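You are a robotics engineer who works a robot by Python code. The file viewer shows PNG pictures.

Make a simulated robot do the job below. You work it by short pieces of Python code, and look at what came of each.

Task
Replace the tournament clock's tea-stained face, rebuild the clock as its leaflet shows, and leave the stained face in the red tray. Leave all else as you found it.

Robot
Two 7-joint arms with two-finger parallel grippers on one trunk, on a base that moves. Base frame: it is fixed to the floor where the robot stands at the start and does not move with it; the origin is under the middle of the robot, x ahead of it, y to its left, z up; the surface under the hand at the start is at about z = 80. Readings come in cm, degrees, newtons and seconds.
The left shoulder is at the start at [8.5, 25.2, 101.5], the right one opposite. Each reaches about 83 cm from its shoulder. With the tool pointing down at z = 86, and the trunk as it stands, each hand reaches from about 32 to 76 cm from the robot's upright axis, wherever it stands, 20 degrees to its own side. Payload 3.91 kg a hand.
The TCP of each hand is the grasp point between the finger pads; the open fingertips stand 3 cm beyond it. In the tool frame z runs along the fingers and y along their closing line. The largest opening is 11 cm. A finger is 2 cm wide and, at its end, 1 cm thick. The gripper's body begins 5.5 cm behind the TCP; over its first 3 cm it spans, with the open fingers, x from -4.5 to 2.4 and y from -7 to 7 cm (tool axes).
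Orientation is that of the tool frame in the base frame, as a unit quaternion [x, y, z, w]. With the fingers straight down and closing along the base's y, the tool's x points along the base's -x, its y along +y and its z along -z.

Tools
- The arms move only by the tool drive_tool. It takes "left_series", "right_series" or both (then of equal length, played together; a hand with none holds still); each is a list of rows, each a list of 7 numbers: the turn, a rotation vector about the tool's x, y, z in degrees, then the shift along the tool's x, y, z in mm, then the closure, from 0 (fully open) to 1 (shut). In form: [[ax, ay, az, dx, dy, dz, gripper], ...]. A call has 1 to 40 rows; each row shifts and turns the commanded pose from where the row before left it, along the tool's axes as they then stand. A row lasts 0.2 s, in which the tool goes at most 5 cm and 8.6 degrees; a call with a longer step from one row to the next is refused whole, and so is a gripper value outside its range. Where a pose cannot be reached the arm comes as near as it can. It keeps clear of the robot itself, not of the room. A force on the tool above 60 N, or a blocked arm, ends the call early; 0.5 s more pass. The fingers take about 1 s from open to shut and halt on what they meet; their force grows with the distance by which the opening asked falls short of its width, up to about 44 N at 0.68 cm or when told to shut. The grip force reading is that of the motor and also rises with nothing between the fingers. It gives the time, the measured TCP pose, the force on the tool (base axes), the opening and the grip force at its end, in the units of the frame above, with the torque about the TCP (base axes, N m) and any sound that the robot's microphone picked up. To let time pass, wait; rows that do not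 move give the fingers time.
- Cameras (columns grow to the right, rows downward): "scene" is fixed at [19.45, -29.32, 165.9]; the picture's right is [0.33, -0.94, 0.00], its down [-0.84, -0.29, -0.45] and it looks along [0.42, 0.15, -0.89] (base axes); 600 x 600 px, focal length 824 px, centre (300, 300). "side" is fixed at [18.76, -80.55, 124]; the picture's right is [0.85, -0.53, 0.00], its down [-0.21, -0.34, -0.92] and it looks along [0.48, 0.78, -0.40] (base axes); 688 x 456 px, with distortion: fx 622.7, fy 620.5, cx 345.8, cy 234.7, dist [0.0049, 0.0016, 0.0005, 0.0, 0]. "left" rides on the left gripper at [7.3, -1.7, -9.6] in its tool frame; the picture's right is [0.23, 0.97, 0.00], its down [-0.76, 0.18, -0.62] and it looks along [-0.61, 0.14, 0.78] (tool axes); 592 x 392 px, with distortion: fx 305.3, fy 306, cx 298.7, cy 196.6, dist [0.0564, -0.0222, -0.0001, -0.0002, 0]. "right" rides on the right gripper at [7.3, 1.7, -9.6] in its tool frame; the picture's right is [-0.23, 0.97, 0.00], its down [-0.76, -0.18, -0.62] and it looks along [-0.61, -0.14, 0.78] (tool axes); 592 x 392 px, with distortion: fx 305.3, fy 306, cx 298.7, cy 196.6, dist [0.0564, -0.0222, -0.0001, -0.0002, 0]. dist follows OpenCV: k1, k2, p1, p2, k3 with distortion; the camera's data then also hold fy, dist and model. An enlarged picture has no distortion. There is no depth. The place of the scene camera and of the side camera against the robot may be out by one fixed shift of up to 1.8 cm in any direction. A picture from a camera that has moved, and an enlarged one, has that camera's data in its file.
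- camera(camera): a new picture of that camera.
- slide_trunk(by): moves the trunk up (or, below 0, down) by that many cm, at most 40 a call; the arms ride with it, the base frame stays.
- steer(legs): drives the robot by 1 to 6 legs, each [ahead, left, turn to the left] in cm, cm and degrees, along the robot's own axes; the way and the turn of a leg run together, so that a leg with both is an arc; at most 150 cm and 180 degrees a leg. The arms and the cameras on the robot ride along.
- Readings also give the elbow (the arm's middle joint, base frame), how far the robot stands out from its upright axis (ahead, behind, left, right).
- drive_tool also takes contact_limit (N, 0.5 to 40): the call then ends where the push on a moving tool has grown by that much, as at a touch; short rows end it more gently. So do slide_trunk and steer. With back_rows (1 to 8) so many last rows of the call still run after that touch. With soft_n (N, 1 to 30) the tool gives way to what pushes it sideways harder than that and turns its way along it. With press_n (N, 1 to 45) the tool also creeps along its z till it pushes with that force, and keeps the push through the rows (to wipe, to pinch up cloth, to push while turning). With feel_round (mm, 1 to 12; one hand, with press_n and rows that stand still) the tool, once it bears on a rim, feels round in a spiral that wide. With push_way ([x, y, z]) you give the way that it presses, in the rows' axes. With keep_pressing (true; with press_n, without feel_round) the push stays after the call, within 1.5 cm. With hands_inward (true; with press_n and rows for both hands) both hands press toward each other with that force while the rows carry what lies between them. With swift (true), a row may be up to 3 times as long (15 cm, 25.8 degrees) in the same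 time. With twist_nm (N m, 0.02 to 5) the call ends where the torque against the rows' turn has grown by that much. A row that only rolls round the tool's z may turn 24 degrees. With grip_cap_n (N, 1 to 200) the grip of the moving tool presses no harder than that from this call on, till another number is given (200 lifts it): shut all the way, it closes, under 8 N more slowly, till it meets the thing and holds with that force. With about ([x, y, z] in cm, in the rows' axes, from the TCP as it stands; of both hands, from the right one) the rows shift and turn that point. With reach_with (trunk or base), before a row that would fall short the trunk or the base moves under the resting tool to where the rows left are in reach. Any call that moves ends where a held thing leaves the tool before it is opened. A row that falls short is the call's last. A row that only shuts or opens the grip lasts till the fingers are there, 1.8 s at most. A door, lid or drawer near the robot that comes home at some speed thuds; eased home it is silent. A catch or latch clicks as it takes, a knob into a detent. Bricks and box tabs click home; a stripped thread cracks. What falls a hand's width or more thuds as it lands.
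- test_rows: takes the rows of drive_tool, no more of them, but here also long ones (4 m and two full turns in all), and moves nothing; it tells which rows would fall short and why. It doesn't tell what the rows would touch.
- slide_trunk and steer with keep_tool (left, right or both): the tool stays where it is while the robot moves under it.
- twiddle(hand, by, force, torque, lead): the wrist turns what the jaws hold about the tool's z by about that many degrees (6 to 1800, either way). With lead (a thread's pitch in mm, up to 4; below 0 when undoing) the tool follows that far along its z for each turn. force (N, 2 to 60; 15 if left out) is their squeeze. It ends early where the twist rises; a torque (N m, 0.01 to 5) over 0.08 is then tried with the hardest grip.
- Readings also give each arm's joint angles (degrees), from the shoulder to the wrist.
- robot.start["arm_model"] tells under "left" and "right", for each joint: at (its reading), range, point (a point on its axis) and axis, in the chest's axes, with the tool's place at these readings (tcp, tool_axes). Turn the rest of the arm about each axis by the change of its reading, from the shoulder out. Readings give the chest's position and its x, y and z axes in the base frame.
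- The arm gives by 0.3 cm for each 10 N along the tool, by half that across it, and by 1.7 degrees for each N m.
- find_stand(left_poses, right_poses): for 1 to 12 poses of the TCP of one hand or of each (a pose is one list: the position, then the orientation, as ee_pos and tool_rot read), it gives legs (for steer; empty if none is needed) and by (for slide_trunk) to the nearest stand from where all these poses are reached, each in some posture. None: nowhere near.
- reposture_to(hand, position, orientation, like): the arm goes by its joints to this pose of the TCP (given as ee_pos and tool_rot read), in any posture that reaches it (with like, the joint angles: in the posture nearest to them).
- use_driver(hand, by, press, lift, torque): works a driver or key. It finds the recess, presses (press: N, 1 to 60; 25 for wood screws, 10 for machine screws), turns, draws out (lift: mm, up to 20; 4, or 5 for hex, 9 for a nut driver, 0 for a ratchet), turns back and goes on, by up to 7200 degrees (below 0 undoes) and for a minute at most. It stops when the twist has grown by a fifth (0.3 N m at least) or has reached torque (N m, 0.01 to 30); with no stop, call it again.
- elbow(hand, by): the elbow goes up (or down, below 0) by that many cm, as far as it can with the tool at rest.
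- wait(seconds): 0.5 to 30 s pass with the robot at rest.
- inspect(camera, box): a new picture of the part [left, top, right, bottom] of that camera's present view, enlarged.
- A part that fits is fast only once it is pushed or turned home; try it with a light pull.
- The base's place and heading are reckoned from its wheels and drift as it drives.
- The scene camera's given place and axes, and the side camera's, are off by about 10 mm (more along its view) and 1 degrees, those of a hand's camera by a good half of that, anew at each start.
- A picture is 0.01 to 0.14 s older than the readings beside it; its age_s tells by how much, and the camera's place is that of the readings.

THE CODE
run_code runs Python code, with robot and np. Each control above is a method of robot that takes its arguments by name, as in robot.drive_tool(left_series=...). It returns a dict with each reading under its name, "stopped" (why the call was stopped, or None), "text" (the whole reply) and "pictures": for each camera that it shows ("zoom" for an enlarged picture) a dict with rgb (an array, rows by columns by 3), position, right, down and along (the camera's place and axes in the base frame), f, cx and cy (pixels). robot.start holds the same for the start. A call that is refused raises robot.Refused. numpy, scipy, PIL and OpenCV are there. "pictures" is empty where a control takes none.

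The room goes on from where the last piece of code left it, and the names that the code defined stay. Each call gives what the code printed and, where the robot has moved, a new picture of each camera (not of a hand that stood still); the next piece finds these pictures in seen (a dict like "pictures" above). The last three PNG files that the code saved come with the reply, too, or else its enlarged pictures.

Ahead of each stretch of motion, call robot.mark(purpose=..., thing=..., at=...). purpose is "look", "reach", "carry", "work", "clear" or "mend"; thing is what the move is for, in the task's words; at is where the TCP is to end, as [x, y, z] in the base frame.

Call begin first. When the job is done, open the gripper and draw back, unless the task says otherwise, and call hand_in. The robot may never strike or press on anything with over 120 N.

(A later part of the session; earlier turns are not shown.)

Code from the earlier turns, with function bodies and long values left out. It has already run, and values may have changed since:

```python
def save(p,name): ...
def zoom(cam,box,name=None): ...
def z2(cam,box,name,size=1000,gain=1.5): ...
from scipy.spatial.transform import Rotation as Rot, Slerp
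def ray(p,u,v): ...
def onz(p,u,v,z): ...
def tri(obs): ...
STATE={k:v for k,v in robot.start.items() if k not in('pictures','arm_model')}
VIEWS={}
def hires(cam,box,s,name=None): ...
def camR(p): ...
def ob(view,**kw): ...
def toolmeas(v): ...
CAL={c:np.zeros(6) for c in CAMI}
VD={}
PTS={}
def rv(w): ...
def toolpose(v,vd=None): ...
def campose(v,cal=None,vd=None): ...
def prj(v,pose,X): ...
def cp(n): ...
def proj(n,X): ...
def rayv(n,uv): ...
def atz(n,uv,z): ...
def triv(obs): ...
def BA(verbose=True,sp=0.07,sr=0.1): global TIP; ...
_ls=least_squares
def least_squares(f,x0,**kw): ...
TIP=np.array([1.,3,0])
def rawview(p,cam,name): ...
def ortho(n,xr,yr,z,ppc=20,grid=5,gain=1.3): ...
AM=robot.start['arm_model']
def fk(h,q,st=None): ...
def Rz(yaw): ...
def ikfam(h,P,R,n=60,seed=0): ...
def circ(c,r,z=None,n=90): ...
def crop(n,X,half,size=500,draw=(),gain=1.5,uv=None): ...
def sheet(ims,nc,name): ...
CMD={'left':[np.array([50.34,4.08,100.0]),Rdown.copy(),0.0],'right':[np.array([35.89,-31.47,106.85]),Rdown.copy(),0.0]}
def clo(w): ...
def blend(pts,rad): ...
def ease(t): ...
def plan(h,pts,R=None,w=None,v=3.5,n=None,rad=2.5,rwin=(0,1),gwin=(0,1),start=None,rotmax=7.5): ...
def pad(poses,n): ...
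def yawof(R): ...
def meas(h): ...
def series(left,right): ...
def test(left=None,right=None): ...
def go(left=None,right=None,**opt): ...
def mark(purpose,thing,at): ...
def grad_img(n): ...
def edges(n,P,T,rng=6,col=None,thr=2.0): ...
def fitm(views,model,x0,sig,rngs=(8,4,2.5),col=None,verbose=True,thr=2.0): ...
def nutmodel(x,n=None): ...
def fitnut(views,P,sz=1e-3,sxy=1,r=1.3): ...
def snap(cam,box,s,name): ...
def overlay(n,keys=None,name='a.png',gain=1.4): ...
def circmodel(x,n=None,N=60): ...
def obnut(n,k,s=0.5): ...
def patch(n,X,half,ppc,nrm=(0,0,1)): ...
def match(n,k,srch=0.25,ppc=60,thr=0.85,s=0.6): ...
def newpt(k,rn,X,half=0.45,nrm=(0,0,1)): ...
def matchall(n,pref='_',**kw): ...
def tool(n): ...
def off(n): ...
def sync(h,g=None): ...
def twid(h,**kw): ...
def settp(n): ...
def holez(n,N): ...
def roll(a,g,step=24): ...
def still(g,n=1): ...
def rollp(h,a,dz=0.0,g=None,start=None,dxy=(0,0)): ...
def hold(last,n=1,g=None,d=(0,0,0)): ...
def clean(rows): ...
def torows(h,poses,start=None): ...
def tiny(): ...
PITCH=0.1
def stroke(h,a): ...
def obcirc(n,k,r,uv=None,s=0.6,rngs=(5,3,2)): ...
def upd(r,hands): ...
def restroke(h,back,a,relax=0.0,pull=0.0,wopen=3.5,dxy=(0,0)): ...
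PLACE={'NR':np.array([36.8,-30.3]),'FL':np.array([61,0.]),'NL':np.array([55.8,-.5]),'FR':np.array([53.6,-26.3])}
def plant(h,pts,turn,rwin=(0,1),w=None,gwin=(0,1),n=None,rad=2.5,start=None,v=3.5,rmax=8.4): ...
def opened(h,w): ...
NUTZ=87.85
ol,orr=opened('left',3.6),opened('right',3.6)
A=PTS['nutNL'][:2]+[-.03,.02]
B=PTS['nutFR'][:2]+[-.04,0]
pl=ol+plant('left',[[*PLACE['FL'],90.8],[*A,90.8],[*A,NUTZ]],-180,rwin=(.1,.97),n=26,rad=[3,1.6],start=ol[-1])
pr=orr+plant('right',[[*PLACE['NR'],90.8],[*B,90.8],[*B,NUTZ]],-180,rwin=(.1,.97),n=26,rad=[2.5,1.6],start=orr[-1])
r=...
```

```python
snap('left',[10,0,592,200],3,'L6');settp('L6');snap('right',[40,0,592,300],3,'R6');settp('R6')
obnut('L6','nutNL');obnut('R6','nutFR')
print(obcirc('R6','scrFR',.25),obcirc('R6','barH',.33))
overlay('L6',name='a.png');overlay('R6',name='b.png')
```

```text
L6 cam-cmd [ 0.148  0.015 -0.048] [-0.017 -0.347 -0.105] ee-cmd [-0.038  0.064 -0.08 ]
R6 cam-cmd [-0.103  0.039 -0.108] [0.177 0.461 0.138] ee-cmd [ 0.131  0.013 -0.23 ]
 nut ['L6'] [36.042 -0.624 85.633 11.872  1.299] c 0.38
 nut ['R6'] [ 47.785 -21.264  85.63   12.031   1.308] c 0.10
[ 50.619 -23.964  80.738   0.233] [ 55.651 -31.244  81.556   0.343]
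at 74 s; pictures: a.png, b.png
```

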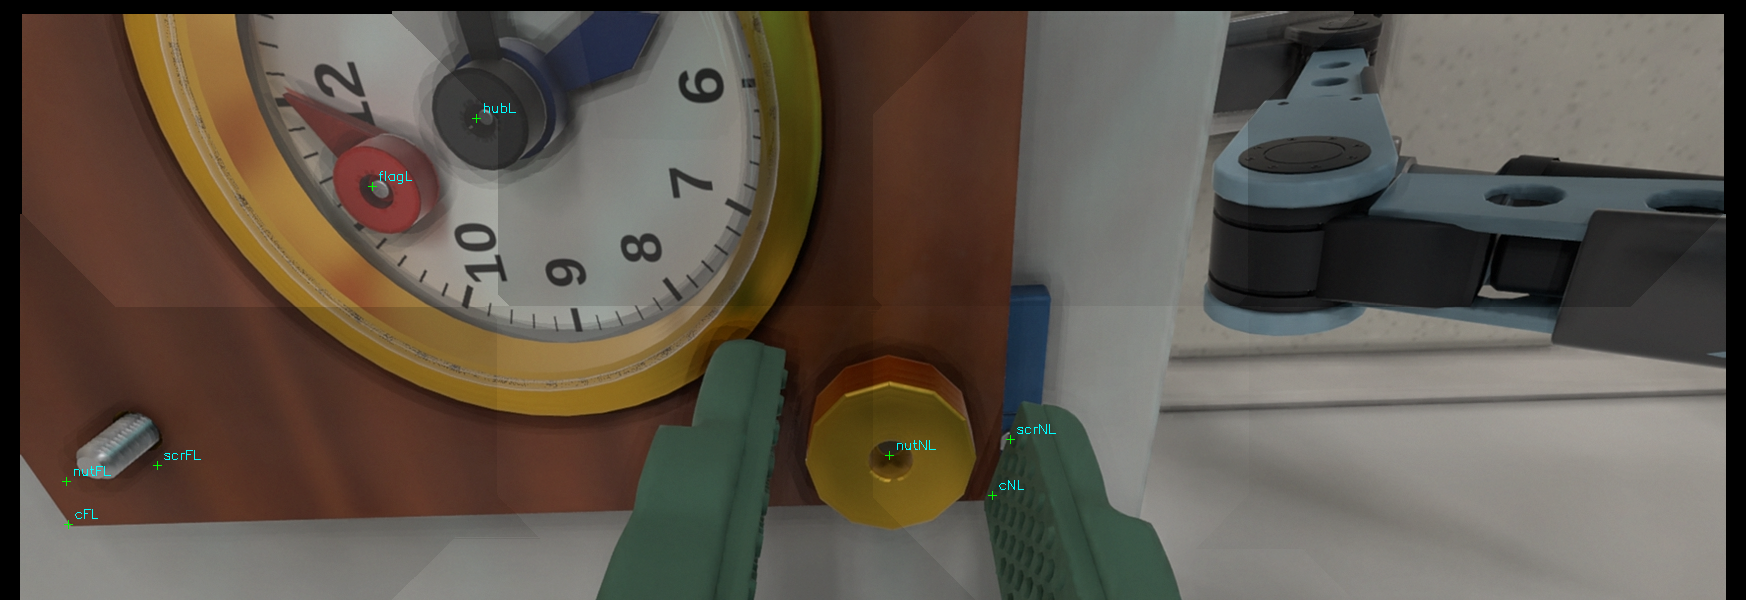

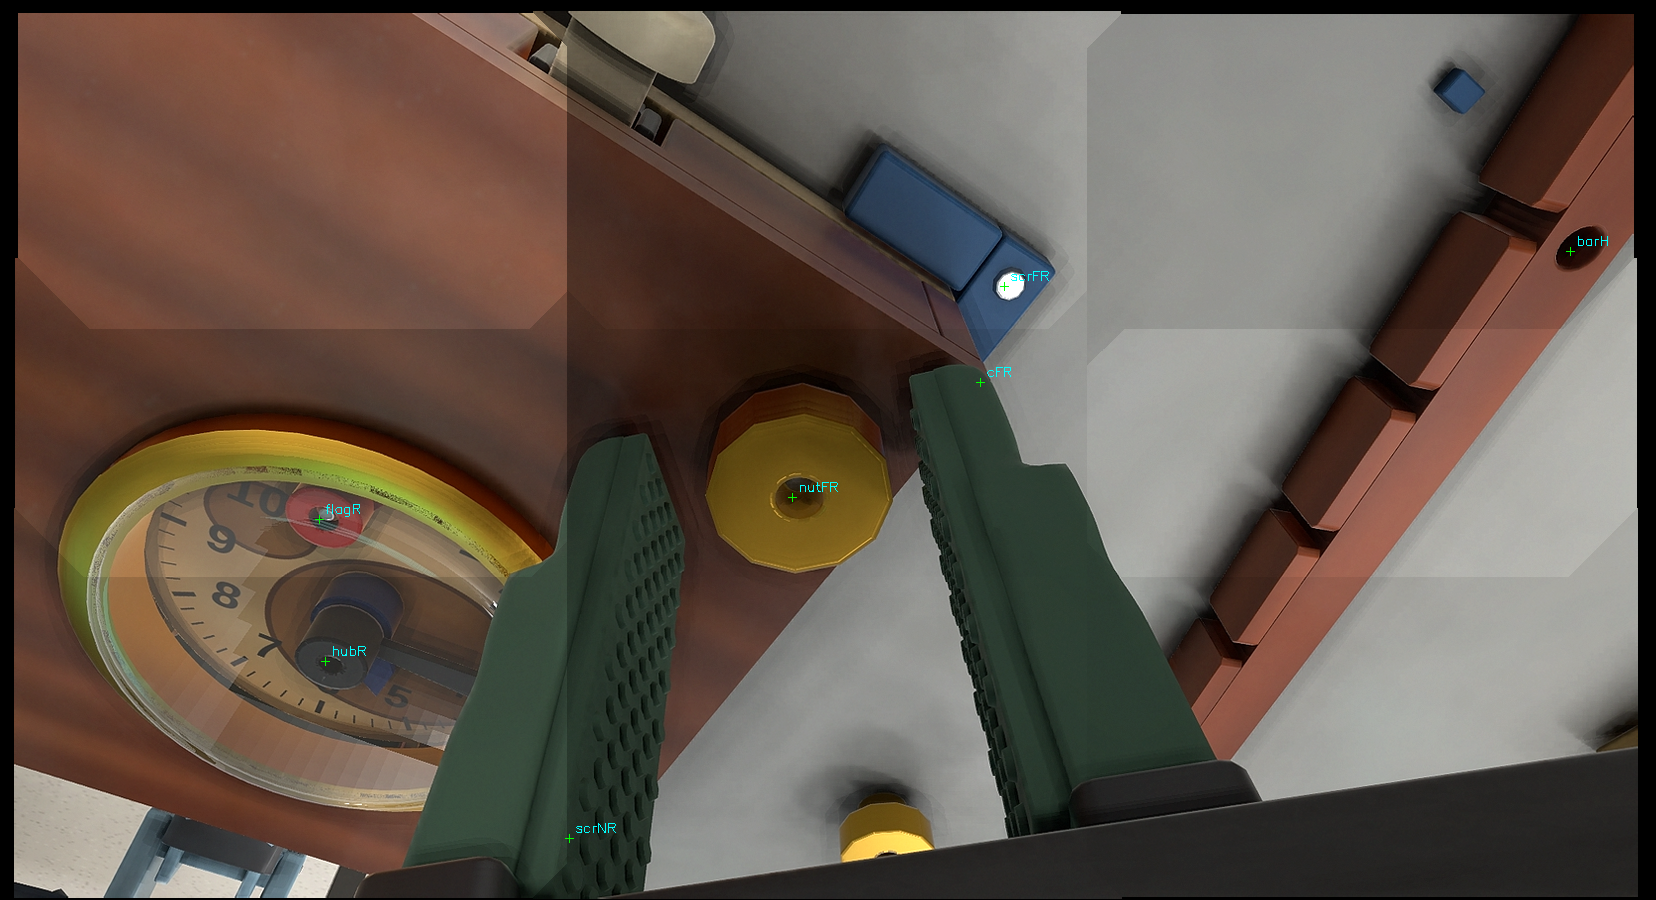

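```python
ob('L6',hubL=(480,118),flagL=(376,189),cFL=(70,526,1.5))
ob('R6',hubR=(331,664),flagR=(323,519,1.5));matchall('R6','_d',thr=.8)
BA(verbose=False,sp=0.06,sr=0.08)
for n in VD:
    v=VIEWS[n]
    if 'cmd' in v:
        pc,Rt,pe,Re=toolmeas(v);p,R=tool(n);print(n,'est-cmd',off(n),'ee-cmd',pe-v['cmd'][0],'cam-cmd',pc-v['cmd'][0],'rot',np.degrees(Rot.from_matrix(R@v['cmd'][1].T).as_rotvec()))
print(CAL,TIP)
for n,k in(('R6','nutFR'),('L6','nutNL')):
    p,R=tool(n);print(n,'nut-tool',PTS[k]-p,PTS[k])
print('wall foot',atz('L6',(1200,355),0),atz('L6',(1530,344),0),'skirting top?',atz('L6',(1200,408),9),atz('L6',(1700,394),9))
tiny()
```

```text
R6 matched 2 ['_d8', '_d9']
L1 est-cmd [0.047 0.041 0.018] ee-cmd [ 0.04  0.02 -0.01] cam-cmd [ 0.18  -0.003 -0.152] rot [ 0.13  -0.135 -0.097]
R1 est-cmd [0.051 0.014 0.01 ] ee-cmd [0.1  0.02 0.  ] cam-cmd [ 0.111 -0.023  0.024] rot [ 0.094  0.172 -0.205]
L2 est-cmd [ 0.047 -0.007 -0.012] ee-cmd [ 0.067 -0.023 -0.04 ] cam-cmd [ 0.058 -0.079 -0.173] rot [ 0.103 -0.173 -0.03 ]
R2 est-cmd [ 0.036  0.031 -0.014] ee-cmd [0.036 0.122 0.007] cam-cmd [ 0.029 -0.058 -0.041] rot [-0.032  0.161  0.091]
L3 est-cmd [ 0.029 -0.014 -0.017] ee-cmd [-0.013  0.057 -0.025] cam-cmd [ 0.083 -0.093 -0.142] rot [ 0.246 -0.124  0.137]
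R3 est-cmd [ 0.011 -0.016 -0.086] ee-cmd [ 0.046 -0.108 -0.138] cam-cmd [ 0.016  0.009 -0.252] rot [-0.056  0.214 -0.   ]
L6 est-cmd [ 0.005 -0.01  -0.064] ee-cmd [-0.038  0.064 -0.08 ] cam-cmd [ 0.148  0.015 -0.048] rot [-0.041 -0.348 -0.109]
R6 est-cmd [ 0.023  0.073 -0.145] ee-cmd [ 0.131  0.013 -0.23 ] cam-cmd [-0.103  0.039 -0.108] rot [0.213 0.43  0.14 ]
{'scene': array([-1.674,  0.582, -0.296, -0.218, -0.213, -0.141]), 'side': array([-1.93 , -1.333,  1.029,  0.776, -0.623, -0.226]), 'left': array([-0.423, -0.309, -0.342, -0.218, -0.021,  0.2  ]), 'right': array([-0.55 , -0.455,  0.932,  0.221,  0.421,  0.244])} [0.98  2.999 0.066]
R6 nut-tool [ 0.022 -0.087 -2.063] [ 47.764 -21.177  85.641]
L6 nut-tool [ 0.032  0.014 -2.143] [36.065 -0.69  85.643]
wall foot [ 2.632 39.576  0.   ] [-33.978  41.576   0.   ] skirting top? [ 4.869 41.333  9.   ] [-47.345  44.405   9.   ]
at 74 s; pictures: a.png
```

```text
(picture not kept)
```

```python
def first(h,a,d):
    ps=hold(CMD[h],1,d=d,g=clo(3.2));ps+=hold(ps[-1],1,g=1.0);ps+=rollp(h,a,dz=PITCH*a/360,start=ps[-1]);return ps
mark('work','far right and near left brass nuts: undo',CMD['right'][0])
pl=first('left',163,(.03,.01,.03));pr=first('right',180,(.02,-.07,.08))
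r=go(pl,pr,grip_cap_n=30,twist_nm=1.0)
for i in range(4):
    if r['stopped']: break
    pull=.2 if i==3 else 0
    pl=restroke('left',-325,325,pull=pull);pr=restroke('right',-325,325,pull=pull)
    if i==0:
        t=test(pl,pr)
        if 'every row' not in t['text']: break
    r=go(pl,pr,grip_cap_n=30)
    if max(np.abs(r['left_ft_force']).max(),np.abs(r['right_ft_force']).max())>10: break
```

```text
t 77.3 stopped: None
  | left joints allow a turn about the tool's z of: [330.0, -20.0]
  | right joints allow a turn about the tool's z of: [340.0, -10.0]
  left pos [36.02 -0.62 87.82] d [-0.04  0.06 -0.11] yaw -125.2 drot [ 0.15 -0.05 -0.03] F [0.0, -1.0, -0.5] T [0.03, -0.03, 0.03] w 2.34 gf 23.6 elbow [40.04, 29.54, 111.02] q [142.9, 12.6, -95.5, 117.8, -75.2, 80.9, 158.1]
  right pos [ 47.72 -21.14  87.89] d [-0.02  0.09 -0.09] yaw 41.9 drot [-0.07 -0.15  0.14] F [-0.4, 0.3, 1.1] T [0.02, 0.02, 0.02] w 2.48 gf 28.7 elbow [32.18, -47.42, 109.7] q [-33.1, 133.1, 73.2, 114.3, -76.8, 83.5, -157.4]
  out [53.3, 31.9, 35.8, 54.6] chest [6.91, -0.11, 102.33] base [0.06, -0.07, 0.1]
every row is in reach
t 86.2 stopped: None
  | left joints allow a turn about the tool's z of: [330.0, -20.0]
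  | right joints allow a turn about the tool's z of: [340.0, -10.0]
  left pos [35.95 -0.7  88.09] d [-0.11 -0.02  0.07] yaw -125.2 drot [ 0.31 -0.1  -0.03] F [3.1, 1.5, 4.0] T [0.01, 0.05, 0.04] w 2.33 gf 25.2 elbow [40.01, 29.35, 111.23] q [143.1, 12.6, -95.5, 117.7, -75.0, 81.0, 157.8]
  right pos [ 47.74 -21.27  87.98] d [ 0.   -0.04 -0.09] yaw 41.8 drot [0.11 0.04 0.04] F [-0.3, 0.0, -0.6] T [0.03, 0.03, 0.03] w 2.44 gf 28.1 elbow [31.97, -47.64, 108.69] q [-36.0, 132.6, 76.6, 114.2, -78.0, 85.5, -157.1]
  out [53.3, 31.9, 35.8, 54.7] chest [6.86, 0.01, 102.44] base [0.06, -0.07, 0.1]
t 95.2 stopped: None
  | left joints allow a turn about the tool's z of: [330.0, -20.0]
  | right joints allow a turn about the tool's z of: [340.0, -10.0]
  left pos [35.91 -0.74 88.08] d [-0.15 -0.06 -0.03] yaw -125.2 drot [ 0.26  0.   -0.03] F [0.2, -0.8, 0.5] T [-0.03, -0.03, -0.05] w 2.33 gf 24.0 elbow [40.17, 29.62, 110.98] q [142.1, 12.6, -95.0, 117.6, -75.5, 81.5, 158.0]
  right pos [ 47.78 -21.23  88.02] d [ 0.04  0.   -0.14] yaw 42.1 drot [ 0.04 -0.11  0.29] F [0.7, 0.0, 0.2] T [0.0, -0.03, -0.04] w 2.32 gf 26.2 elbow [32.15, -47.74, 108.66] q [-36.6, 132.5, 77.2, 114.3, -78.3, 85.8, -157.2]
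  out [53.3, 31.9, 35.8, 54.7] chest [6.81, 0.01, 102.67] base [0.06, -0.07, 0.1]
t 103.6 stopped: None
  | left joints allow a turn about the tool's z of: [330.0, -20.0]
  | right joints allow a turn about the tool's z of: [340.0, -10.0]
  left pos [35.93 -0.72 88.14] d [-0.13 -0.04 -0.06] yaw -125.2 drot [ 0.26  0.   -0.03] F [0.0, -0.4, 0.8] T [-0.02, 0.01, -0.03] w 2.33 gf 24.2 elbow [40.28, 29.73, 110.74] q [141.8, 12.7, -94.7, 117.6, -75.7, 81.8, 158.0]
  right pos [ 47.74 -21.09  88.04] d [ 0.    0.14 -0.21] yaw 42.2 drot [0.11 0.04 0.4 ] F [-0.5, 0.4, 0.0] T [0.02, 0.0, -0.04] w 2.32 gf 24.0 elbow [31.95, -47.5, 108.51] q [-36.9, 132.5, 77.7, 114.1, -78.3, 86.2, -157.2]
  out [53.3, 31.9, 35.8, 54.7] chest [6.8, 0.01, 102.72] base [0.06, -0.07, 0.1]
t 112.7 stopped: None
  | left joints allow a turn about the tool's z of: [330.0, -20.0]
  | right joints allow a turn about the tool's z of: [340.0, -10.0]
  left pos [36.08 -0.65 88.25] d [ 0.02  0.03 -0.24] yaw -125.3 drot [ 0.26  0.   -0.13] F [-1.2, 1.8, -5.1] T [0.05, 0.03, 0.02] w 2.33 gf 24.2 elbow [40.57, 29.63, 111.3] q [142.7, 12.7, -94.7, 117.5, -74.8, 81.7, 157.7]
  right pos [ 47.67 -21.21  88.36] d [-0.07  0.02 -0.18] yaw 41.9 drot [0.07 0.15 0.14] F [-0.7, 0.0, -1.1] T [0.01, 0.03, -0.01] w 2.32 gf 24.2 elbow [31.82, -47.73, 108.89] q [-35.9, 132.5, 77.5, 114.0, -77.6, 86.4, -157.2]
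  out [53.3, 31.9, 35.8, 54.7] chest [6.96, 0.0, 102.36] base [0.06, -0.07, 0.1]
  mean left [-0.75, 1.43, -4.76]
  mean right [-0.14, -0.08, -0.44]
at 113 s; pictures: scene, right, left, side
```

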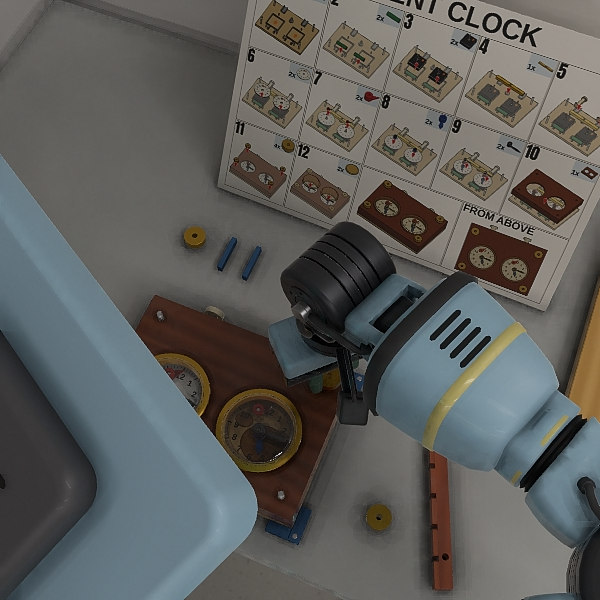

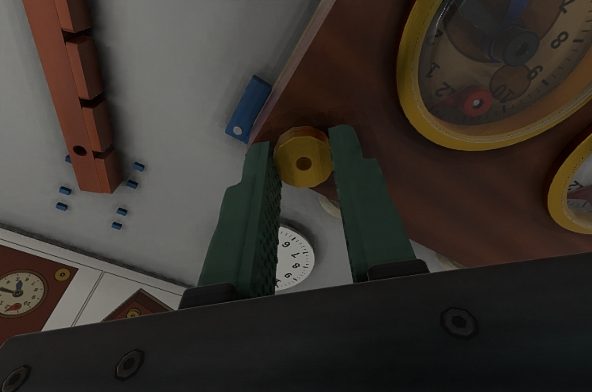

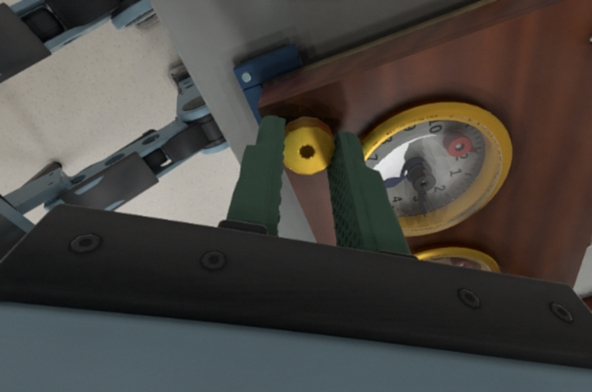

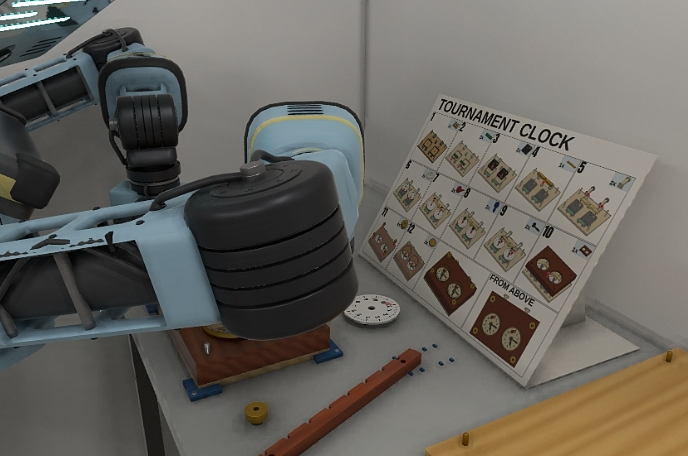

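```python
PLACE['FR']=np.array([54.0,-25.9])
pl=restroke('left',-180,120,relax=.2,pull=.2)
up=plan('right',[CMD['right'][0]+[0,0,1.0]],n=4)
pr=up+plan('right',[up[-1][0]+[0,0,1.2],[*PLACE['FR'],90.5],[*PLACE['FR'],84.4]],n=10,rad=[1,2.5],start=up[-1])
pr+=plan('right',[[*PLACE['FR'],83.97]],n=3,start=pr[-1])
r=test(pl,pr)
if 'every row' in r['text']:
    mark('carry','far right brass nut to the table, near left nut undone',[*PLACE['FR'],84.0]);r=go(pl,pr,grip_cap_n=30)
```

```text
every row is in reach
t 117.6 stopped: None
  | left joints allow a turn about the tool's z of: [270.0, -80.0]
  | right joints allow a turn about the tool's z of: [350.0, 0.0]
  left pos [36.11 -0.79 88.58] d [ 0.05 -0.11  0.06] yaw 175.0 drot [ 0.22 -0.24  0.16] F [2.8, 0.7, -1.1] T [0.02, -0.06, -0.01] w 2.33 gf 28.2 elbow [41.02, 29.63, 108.64] q [137.4, 12.8, -90.2, 117.7, -78.3, 86.9, 99.5]
  right pos [ 54.01 -25.91  83.95] d [ 0.01 -0.01 -0.02] yaw 41.8 drot [0.11 0.04 0.04] F [-0.9, -0.9, 0.3] T [0.01, -0.01, -0.01] w 2.32 gf 24.4 elbow [32.63, -48.0, 106.37] q [-41.8, 132.3, 74.4, 100.6, -82.2, 82.7, -170.7]
  out [59.5, 31.9, 35.6, 55.3] chest [6.89, 0.01, 102.61] base [0.06, -0.07, 0.1]
  mean left [1.97, 0.42, -0.6]
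  mean right [-0.18, 0.12, 0.23]
at 118 s; pictures: scene, right, left, side
```

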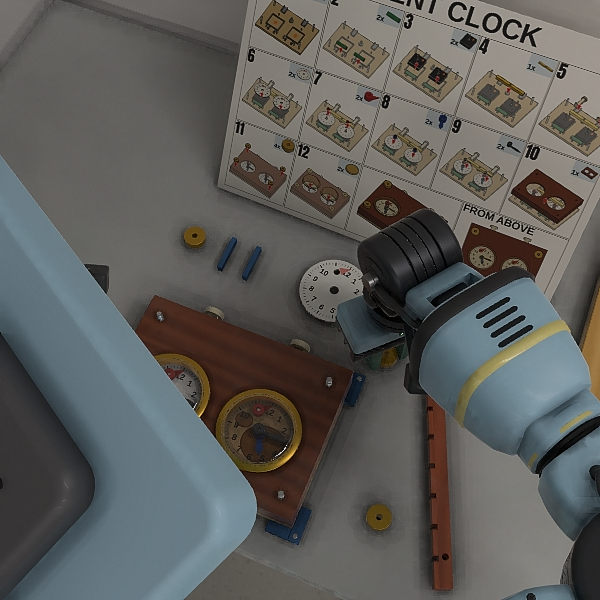

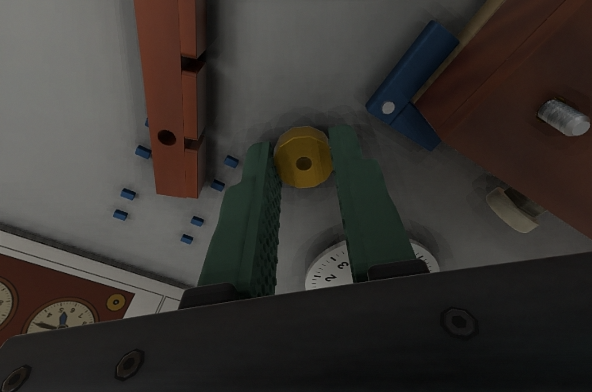

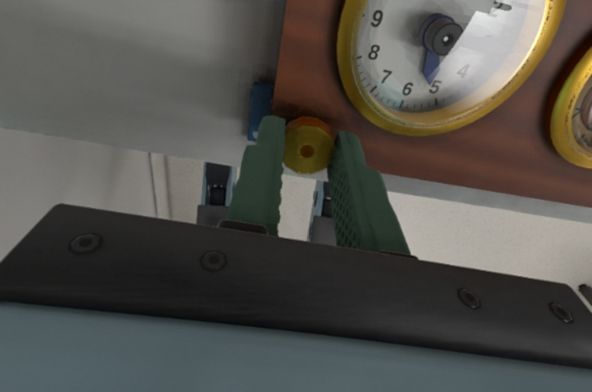

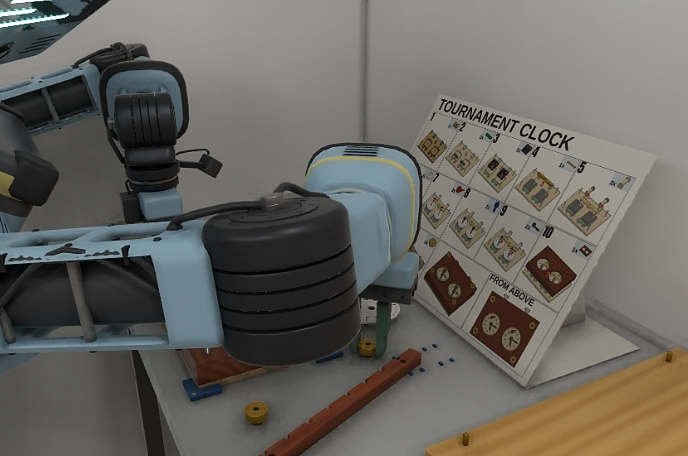

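```python
CK=np.mean([PTS[k][:2] for k in('nutNR','nutFR','nutFL','nutNL')],0)
e=(PTS['nutFR']-PTS['nutNR']+PTS['nutFL']-PTS['nutNL'])[:2];e2=(PTS['nutFL']-PTS['nutFR']+PTS['nutNL']-PTS['nutNR'])[:2]
print(CK,np.degrees(np.arctan2(e[1],e[0])),np.degrees(np.arctan2(-e2[0],e2[1])),np.linalg.norm(e)/2,np.linalg.norm(e2)/2)
TH=np.degrees(np.arctan2(-e2[0],e2[1]))
def W(u,v,z,c=None,th=None):
    c=CK if c is None else c;a=np.radians(TH if th is None else th);return np.array([c[0]+u*np.cos(a)-v*np.sin(a),c[1]+u*np.sin(a)+v*np.cos(a),z])
def UV(P,c=None,th=None):
    c=CK if c is None else c;a=np.radians(TH if th is None else th);d=np.array(P[:2])-c;return np.array([d[0]*np.cos(a)+d[1]*np.sin(a),-d[0]*np.sin(a)+d[1]*np.cos(a),P[2]])
for k in('cNR','cFR','cFL','cNL','hubR','flagR','hubL','flagL','nutNR','nutFL'): print(k,UV(PTS[k]))
print('plunger heads',UV(atz('S0',(540,1032),82.6)),UV(atz('S0',(283,932),82.6)),'notch',UV(atz('R6',(668,145),83.0)),UV(atz('R6',(528,55),83.0)))
def elbowmax(Pw):
    S_=np.array([8.5,25.2,101.5]);d=Pw+[0,0,19]-S_;L_=np.linalg.norm(d);a=(33.6**2-30.87**2+L_**2)/(2*L_);r=np.sqrt(max(33.6**2-a*a,0));n=d/L_
    y=np.array([0,1,0.])-n*n[1];y/=np.linalg.norm(y);return S_+n*a+r*y
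UN,UF,VC=-8.3,8.7,-2.7
def hands(c,th,z,gap=0): return (W(UF+1+gap,VC,z,c,th),Rz(180+th)),(W(UN-1-gap,VC,z,c,th),Rz(th))
def seq(h,lst,g):
    return [(p,R,g) for p,R in lst]
for c,th in [((57.3,14.8),TH),((59,15.8),12),((60,16.3),22),((59.5,16.8),32)]:
    c=np.array(c);(pl_,_),(pr_,_)=hands(c,th,84);E=elbowmax(pl_);d=(pl_-E)[:2];d/=np.linalg.norm(d);q=(pr_-E)[:2]
    print(c,th,'L',pl_,'R',pr_,'elbow',E,'perp %.1f'%abs(q[0]*d[1]-q[1]*d[0]),'corners',[np.round(W(u,v,0,c,th)[:2],1).tolist() for u in(UN,UF) for v in(-11.8,11.8)])
    Ls=[(CMD['left'][0]+[0,0,3],CMD['left'][1]),(np.array([55.8,-.5,91]),CMD['left'][1])];Rs=[(CMD['right'][0]+[0,0,7],CMD['right'][1]),(np.array([40,-22,91.]),Rz(10))]
    for cc,tt,z,gap in[(CK,TH,91,.8),(CK,TH,84.7,.8),(CK,TH,84.7,0),(CK,TH,90.2,0),((CK+c)/2,(TH+th)/2,90.2,0),(c,th,90.2,0),(c,th,83.9,0),(c,th,83.9,.8),(c,th,91,.8)]:
        a,b=hands(cc,tt,z,gap);Ls.append(a);Rs.append(b)
    test(seq('left',Ls,clo(9.6)),seq('right',Rs,clo(9.6)))
tiny()
```

```text
[ 41.921 -10.935] -3.1511063751903734 -3.130296317435389 12.800092572810321 19.81347081097813
cNR [ -8.302 -11.848  83.944]
cFR [  8.648 -11.79   83.947]
cFL [ 8.688 11.792 83.944]
cNL [-8.234 11.776 83.945]
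hubR [-1.213 -5.193 84.733]
flagR [ 0.941 -4.162 83.808]
hubL [-1.217  5.189 84.734]
flagL [ 0.943  6.235 83.808]
nutNR [-6.394 -9.906 85.641]
nutFL [ 6.406  9.903 85.639]
plunger heads [ 9.928 -5.18  82.6  ] [10.011  5.221 82.6  ] notch [ 8.784 -6.335 83.   ] [ 8.778 -4.333 83.   ]
[57.3 14.8] -3.130296317435389 L [66.838 11.574 84.   ] R [47.866 12.612 84.   ] elbow [ 41.798  29.616 102.356] perp 10.2 corners [[48.4, 3.5], [49.7, 27.0], [65.3, 2.5], [66.6, 26.1]]
left hand would fall short: row 3, 4, 6 (row 3: the arm would meet the robot's body; short by 2.4 cm and 0.0 degrees; another posture of the arm reaches the last pose; with reach_with the robot looks for a place from which the rows are in reach)
right hand would fall short: row 7, 8, 9, 10, 11 (row 7: joint 2 at its end (1 is at the shoulder); short by 11.6 cm and 0.0 degrees; the last pose is in reach with the trunk moved by 10.0 cm; with reach_with the robot looks for a place from which the rows are in reach)
[59.  15.8] 12 L [69.049 15.176 84.   ] R [50.465 11.225 84.   ] elbow [ 41.793  29.654 102.325] perp 12.2 corners [[53.3, 2.5], [48.4, 25.6], [70.0, 6.1], [65.1, 29.2]]
left hand would fall short: row 3, 4, 6 (row 3: the arm would meet the robot's body; short by 2.4 cm and 0.0 degrees; another posture of the arm reaches the last pose; with reach_with the robot looks for a place from which the rows are in reach)
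right hand would fall short: row 7, 8, 9, 10, 11 (row 7: joint 2 at its end (1 is at the shoulder); short by 11.3 cm and 6.0 degrees; the last pose is in reach with the trunk moved by 10.0 cm; with reach_with the robot looks for a place from which the rows are in reach)
[60.  16.3] 22 L [70.005 17.43  84.   ] R [52.389 10.313 84.   ] elbow [ 41.763  29.875 102.311] perp 13.6 corners [[56.7, 2.2], [47.9, 24.1], [72.5, 8.6], [63.6, 30.5]]
left hand would fall short: row 3, 4, 6 (row 3: the arm would meet the robot's body; short by 2.4 cm and 0.0 degrees; another posture of the arm reaches the last pose; with reach_with the robot looks for a place from which the rows are in reach)
right hand would fall short: row 7, 8, 9, 10, 11 (row 7: joint 2 at its end (1 is at the shoulder); short by 11.1 cm and 9.0 degrees; another posture of the arm reaches the last pose; with reach_with the robot looks for a place from which the rows are in reach)
[59.5 16.8] 32 L [69.157 19.65  84.   ] R [53.044  9.582 84.   ] elbow [ 41.225  32.776 102.309] perp 16.0 corners [[58.7, 2.4], [46.2, 22.4], [73.1, 11.4], [60.6, 31.4]]
left hand would fall short: row 3, 4, 6 (row 3: the arm would meet the robot's body; short by 2.4 cm and 0.0 degrees; another posture of the arm reaches the last pose; with reach_with the robot looks for a place from which the rows are in reach)
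right hand would fall short: row 7, 8, 9, 10, 11 (row 7: joint 2 at its end (1 is at the shoulder); short by 10.8 cm and 13.0 degrees; another posture of the arm reaches the last pose; with reach_with the robot looks for a place from which the rows are in reach)
at 118 s; pictures: scene, side, a.png
```

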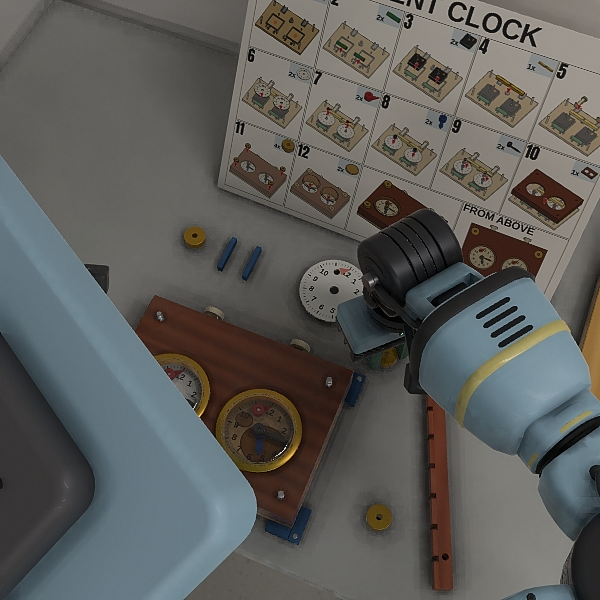

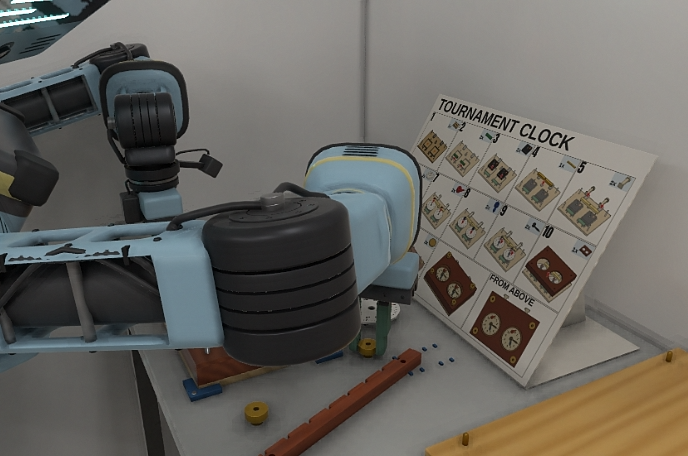

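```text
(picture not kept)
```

```python
up=plan('left',[CMD['left'][0]+[0,0,1.0]],n=3)
pl=up+plan('left',[up[-1][0]+[0,0,1.4],[*PLACE['NL'],90.8],[*PLACE['NL'],84.4]],n=12,rad=[1.1,3],start=up[-1])
pl+=plan('left',[[*PLACE['NL'],83.93]],n=3,start=pl[-1]);pl+=hold(pl[-1],2)
o=opened('right',3.6)
pr=o+plant('right',[[*PLACE['FR'],90],[42,-38,102]],TH-41.8,rwin=(.25,1),w=9.6,gwin=(.3,1),n=15,rad=3,start=o[-1])
r=test(pl,pr)
if 'every row' in r['text']:
    mark('carry','near left brass nut to the table',[*PLACE['NL'],83.9]);r=go(pl,pr)
def ik(h,P,R,q0,wq=0.01):
    rg=np.array(AM[h]['range']);q0=np.clip(np.array(q0,float),rg[:,0]+.5,rg[:,1]-.5)
    def f(q):
        p,Rr_,_=fk(h,q);return np.r_[p-P,20*Rot.from_matrix(Rr_@R.T).as_rotvec(),wq*(q-q0)*.1]
    s=_ls(f,q0,bounds=(rg[:,0],rg[:,1]));return s.x,np.linalg.norm(s.fun[:6])
for P in([33,-18,100],[31.6,-13.2,84.7],[48,12.6,84],[52.4,10.3,84],[40.4,-16,87],[59.7,-17.9,84],[37,-72,86]):
    q,e=ik('right',np.array(P,float),Rz(TH),[130,30,-90,110,-82,90,-110]);print(P,np.round(q),round(e,2),fk('right',q)[2][3])
```

```text
every row is in reach
t 121.7 stopped: None
  | left joints allow a turn about the tool's z of: [230.0, -110.0]
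  | right joints allow a turn about the tool's z of: [310.0, -40.0]
  left pos [55.75 -0.61 84.1 ] d [-0.05 -0.11  0.17] yaw 174.8 drot [ 0.11 -0.12  0.04] F [-0.6, -1.0, -0.9] T [0.02, 0.03, 0.0] w 2.33 gf 28.4 elbow [41.96, 26.85, 104.18] q [131.4, 8.1, -95.4, 77.2, -83.3, 87.0, 63.6]
  right pos [ 42.24 -38.08 101.86] d [ 0.24 -0.08 -0.14] yaw -3.1 drot [0.   0.11 0.04] F [0.2, -0.2, 0.5] T [0.01, 0.03, 0.03] w 9.55 gf 0.1 elbow [19.59, -55.37, 109.52] q [-13.9, 109.5, 77.7, 111.3, -67.1, 109.6, -133.6]
  out [65.9, 31.9, 33.5, 62.7] chest [6.86, 0.08, 102.14] base [0.06, -0.07, 0.1]
  mean left [0.04, -0.04, -0.82]
  mean right [-0.02, 0.02, -0.05]
[33, -18, 100] [151.  48. -78. 133. -56. 100. -87.] 0.0 [ 30.198 -47.963 112.109]
[31.6, -13.2, 84.7] [132.  39. -90. 143. -83.  88. -73.] 0.0 [ 36.036 -43.745 104.32 ]
[48, 12.6, 84] [130.  -8. -92.  74. -85.  89. -95.] 0.0 [ 40.919 -17.446 103.489]
[52.4, 10.3, 84] [ 129.   -6.  -92.   68.  -85.   89. -103.] 0.0 [ 41.156 -18.452 103.28 ]
[40.4, -16, 87] [134.  44. -89. 128. -81.  91. -93.] 0.0 [ 34.139 -46.206 104.77 ]
[59.7, -17.9, 84] [ 129.   32.  -93.   84.  -87.   90. -125.] 0.0 [ 38.282 -40.134 102.936]
[37, -72, 86] [  74.  102.  -44.   89.  -90.   84. -172.] 6.41 [  7.121 -58.101 106.179]
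at 122 s; pictures: scene, right, left, side
```

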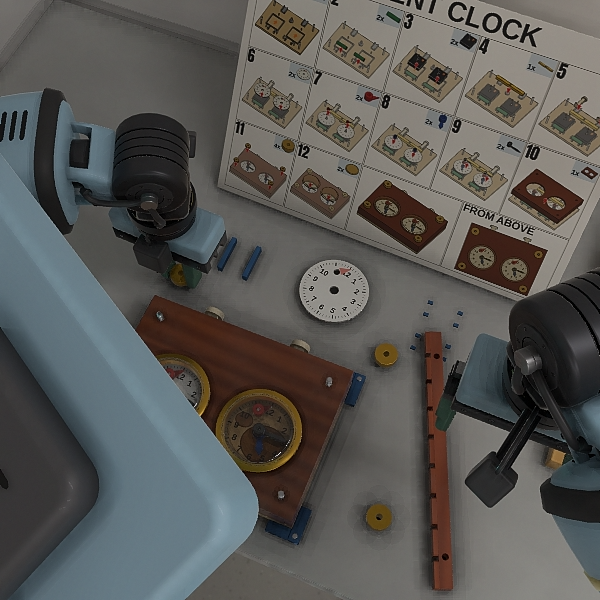

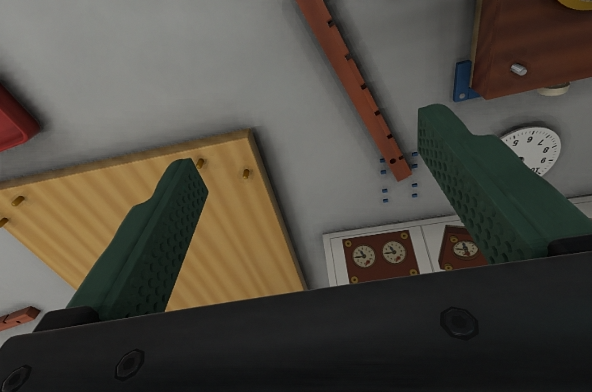

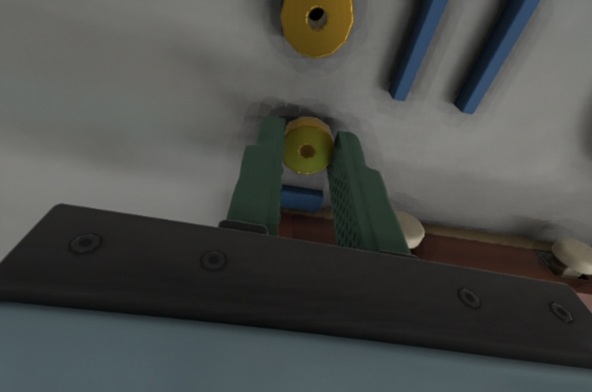

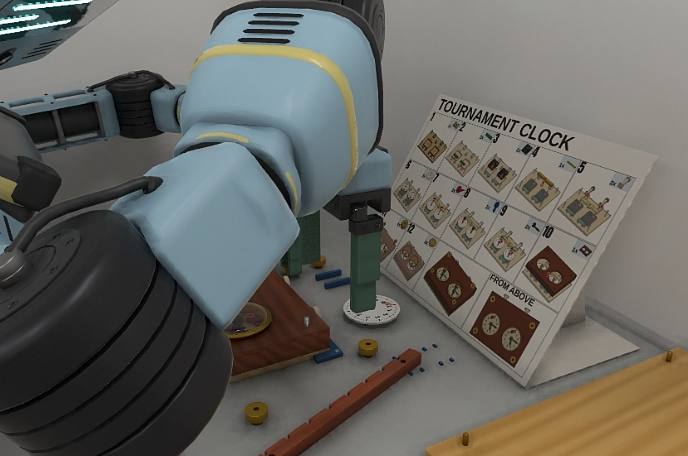

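```python
q0=np.array(STATE['right_joint angles'])
for P in([33,-18,100],[33,-19,97]):
    q1,e=ik('right',np.array(P,float),Rz(TH),[135,45,-88,135,-70,95,-85]);print(P,np.round(q1))
    for t in np.linspace(0,1,9):
        p,R,J=fk('right',q0+(q1-q0)*t);print('  ',np.round(p,1),'zaxis',np.round(R[:,2],2),'elbow',np.round(J[3],1),'wrist',np.round(J[5],1))
snap('right',[0,40,160,200],4,'R7');settp('R7')
snap('scene',[120,200,420,560],4,'S7')
save(ortho('R7',(28,52),(-80,-56),82,30,2),'a.png');save(VIEWS['R7'],'b.png')
```

```text
[33, -18, 100] [149.  48. -76. 133. -56. 101. -87.]
   [ 42.  -37.9 101.9] zaxis [-0.  0. -1.] elbow [ 19.4 -55.5 109.6] wrist [ 42.1 -37.9 120.9]
   [ 39.  -41.6 101.7] zaxis [ 0.02  0.05 -1.  ] elbow [ 14.3 -57.2 108.4] wrist [ 38.6 -42.5 120.7]
   [ 37.  -42.7 100.1] zaxis [ 0.05  0.16 -0.99] elbow [ 11.4 -58.2 104.9] wrist [ 36.  -45.8 118.8]
   [ 36.4 -40.9  98.1] zaxis [ 0.06  0.3  -0.95] elbow [ 11.5 -58.4 100.5] wrist [ 35.3 -46.6 116.2]
   [ 36.9 -36.6  97.2] zaxis [ 0.04  0.41 -0.91] elbow [ 14.5 -57.8  97.1] wrist [ 36.2 -44.4 114.5]
   [ 37.3 -30.7  97.6] zaxis [-0.01  0.45 -0.89] elbow [ 19.5 -56.3  96.1] wrist [ 37.6 -39.3 114.5]
   [ 36.7 -24.8  98.8] zaxis [-0.06  0.4  -0.92] elbow [ 25.1 -54.   98.4] wrist [ 37.8 -32.3 116.2]
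   [ 34.9 -20.2  99.8] zaxis [-0.06  0.24 -0.97] elbow [ 29.3 -51.1 103.8] wrist [ 36.1 -24.7 118.2]
   [ 33. -18. 100.] zaxis [-0. -0. -1.] elbow [ 30.7 -47.8 111.4] wrist [ 33. -18. 119.]
[33, -19, 97] [146.  51. -78. 137. -61.  99. -87.]
   [ 42.  -37.9 101.9] zaxis [-0.  0. -1.] elbow [ 19.4 -55.5 109.6] wrist [ 42.1 -37.9 120.9]
   [ 39.1 -41.4 101.4] zaxis [ 0.02  0.04 -1.  ] elbow [ 14.5 -57.1 108.5] wrist [ 38.7 -42.1 120.4]
   [ 37.1 -42.5  99.5] zaxis [ 0.04  0.14 -0.99] elbow [ 11.5 -58.1 105.2] wrist [ 36.3 -45.1 118.3]
   [ 36.4 -40.8  97.3] zaxis [ 0.05  0.26 -0.96] elbow [ 11.4 -58.4 101.1] wrist [ 35.4 -45.7 115.6]
   [ 36.7 -36.6  95.9] zaxis [ 0.03  0.36 -0.93] elbow [ 14.  -57.9  97.6] wrist [ 36.1 -43.5 113.6]
   [ 37.  -30.9  95.8] zaxis [-0.01  0.4  -0.91] elbow [ 18.6 -56.6  96.3] wrist [ 37.2 -38.6 113.2]
   [ 36.4 -25.2  96.5] zaxis [-0.05  0.36 -0.93] elbow [ 23.9 -54.6  98. ] wrist [ 37.3 -32.  114.2]
   [ 34.8 -20.8  97. ] zaxis [-0.05  0.22 -0.97] elbow [ 28.2 -52.1 102.7] wrist [ 35.8 -25.  115.5]
   [ 33. -19.  97.] zaxis [-0. -0. -1.] elbow [ 30.1 -49.1 109.7] wrist [ 33. -19. 116.]
R7 cam-cmd [ 0.036 -0.1   -0.054] [-0.024  0.12   0.004] ee-cmd [ 0.24 -0.08 -0.14]
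at 122 s; pictures: a.png, b.png
```

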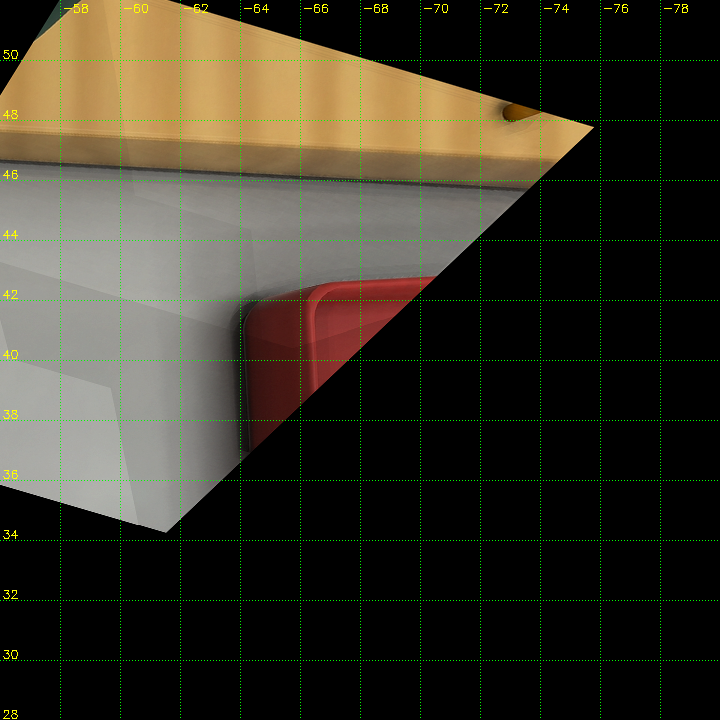

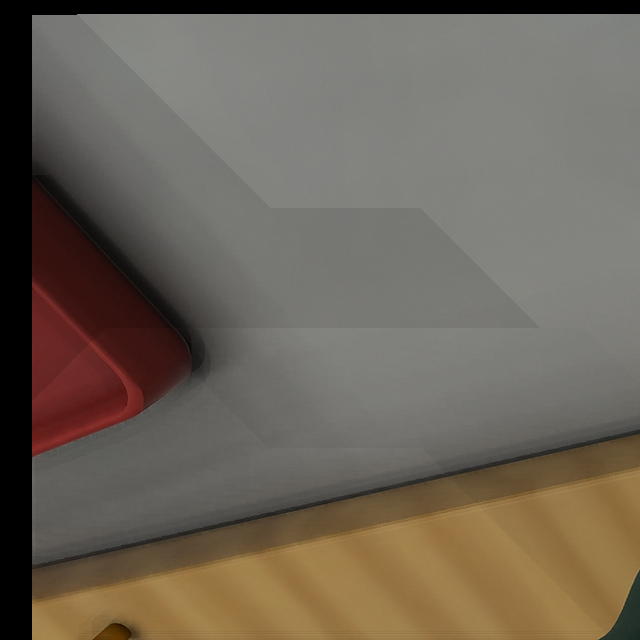

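```python
P=np.array([33,-19,97.]);R=Rz(TH)
mark('reach','clock case, near side',P)
r=robot.reposture_to(hand='right',position=P.tolist(),orientation=Rot.from_matrix(R).as_quat().tolist(),like=[146,51,-78,137,-61,99,-87])
CMD['right']=[P.copy(),R.copy(),CMD['right'][2]];upd(r,['right','left'])
def carrytest(c,th,VC_=None):
    Ls=[(CMD['left'][0]+[0,0,6],CMD['left'][1])];Rs=[(CMD['right'][0],CMD['right'][1])]
    for cc,tt,z,gap in[(CK,TH,90,.7),(CK,TH,84.7,.7),(CK,TH,84.7,0),(CK,TH,90.2,0),((CK+c)/2,(TH+th)/2,90.2,0),(c,th,90.2,0),(c,th,83.9,0),(c,th,83.9,.7),(c,th,90,.7)]:
        a,b=hands(cc,tt,z,gap);Ls.append(a);Rs.append(b)
    test(seq('left',Ls,clo(9.6)),seq('right',Rs,clo(9.6)))
for c,th in [((57.3,14.8),TH),((59,15.8),12),((60,16.3),22)]: carrytest(np.array(c),th)
```

```text
t 128.1 stopped: None
  right pos [ 32.92 -19.01  97.05] d [-0.08 -0.01  0.05] yaw -3.2 drot [ 0.11 -0.12 -0.08] F [0.0, -0.3, 0.6] T [0.0, 0.03, -0.02] w 9.55 gf 0.1 elbow [21.47, -46.64, 123.58] q [8.3, 135.7, 53.9, 137.1, -50.1, 72.1, -104.9]
  left pos [55.76 -0.59 84.08] d [-0.04 -0.09  0.15] yaw 174.8 drot [ 0.11 -0.12  0.04] F [-0.1, 0.3, -0.3] T [-0.03, 0.0, 0.0] w 2.33 gf 28.3 elbow [41.77, 26.82, 104.58] q [130.6, 8.0, -95.8, 76.9, -83.6, 86.5, 63.4]
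  out [65.9, 31.9, 33.5, 54.4] chest [6.75, 0.06, 102.64] base [0.06, -0.07, 0.1]
left hand would fall short: row 2, 3, 5 (row 2: the arm would meet the robot's body; short by 2.2 cm and 0.0 degrees; another posture of the arm reaches the last pose; with reach_with the robot looks for a place from which the rows are in reach)
right hand would fall short: row 2, 3, 4, 5, 6, 7, 8, 9, 10 (row 2: the arm would meet the robot's body; short by 8.1 cm and 0.0 degrees; the last pose is in reach with the trunk moved by 15.0 cm; with reach_with the robot looks for a place from which the rows are in reach)
left hand would fall short: row 2, 3, 5 (row 2: the arm would meet the robot's body; short by 2.2 cm and 0.0 degrees; another posture of the arm reaches the last pose; with reach_with the robot looks for a place from which the rows are in reach)
right hand would fall short: row 2, 3, 4, 5, 6, 7, 8, 9, 10 (row 2: the arm would meet the robot's body; short by 8.1 cm and 0.0 degrees; the last pose is in reach with the trunk moved by 15.0 cm; with reach_with the robot looks for a place from which the rows are in reach)
left hand would fall short: row 2, 3, 5 (row 2: the arm would meet the robot's body; short by 2.2 cm and 0.0 degrees; another posture of the arm reaches the last pose; with reach_with the robot looks for a place from which the rows are in reach)
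right hand would fall short: row 2, 3, 4, 5, 6, 7, 8, 9, 10 (row 2: the arm would meet the robot's body; short by 8.1 cm and 0.0 degrees; the last pose is in reach with the trunk moved by 15.0 cm; with reach_with the robot looks for a place from which the rows are in reach)
at 128 s; pictures: scene, right, side
```

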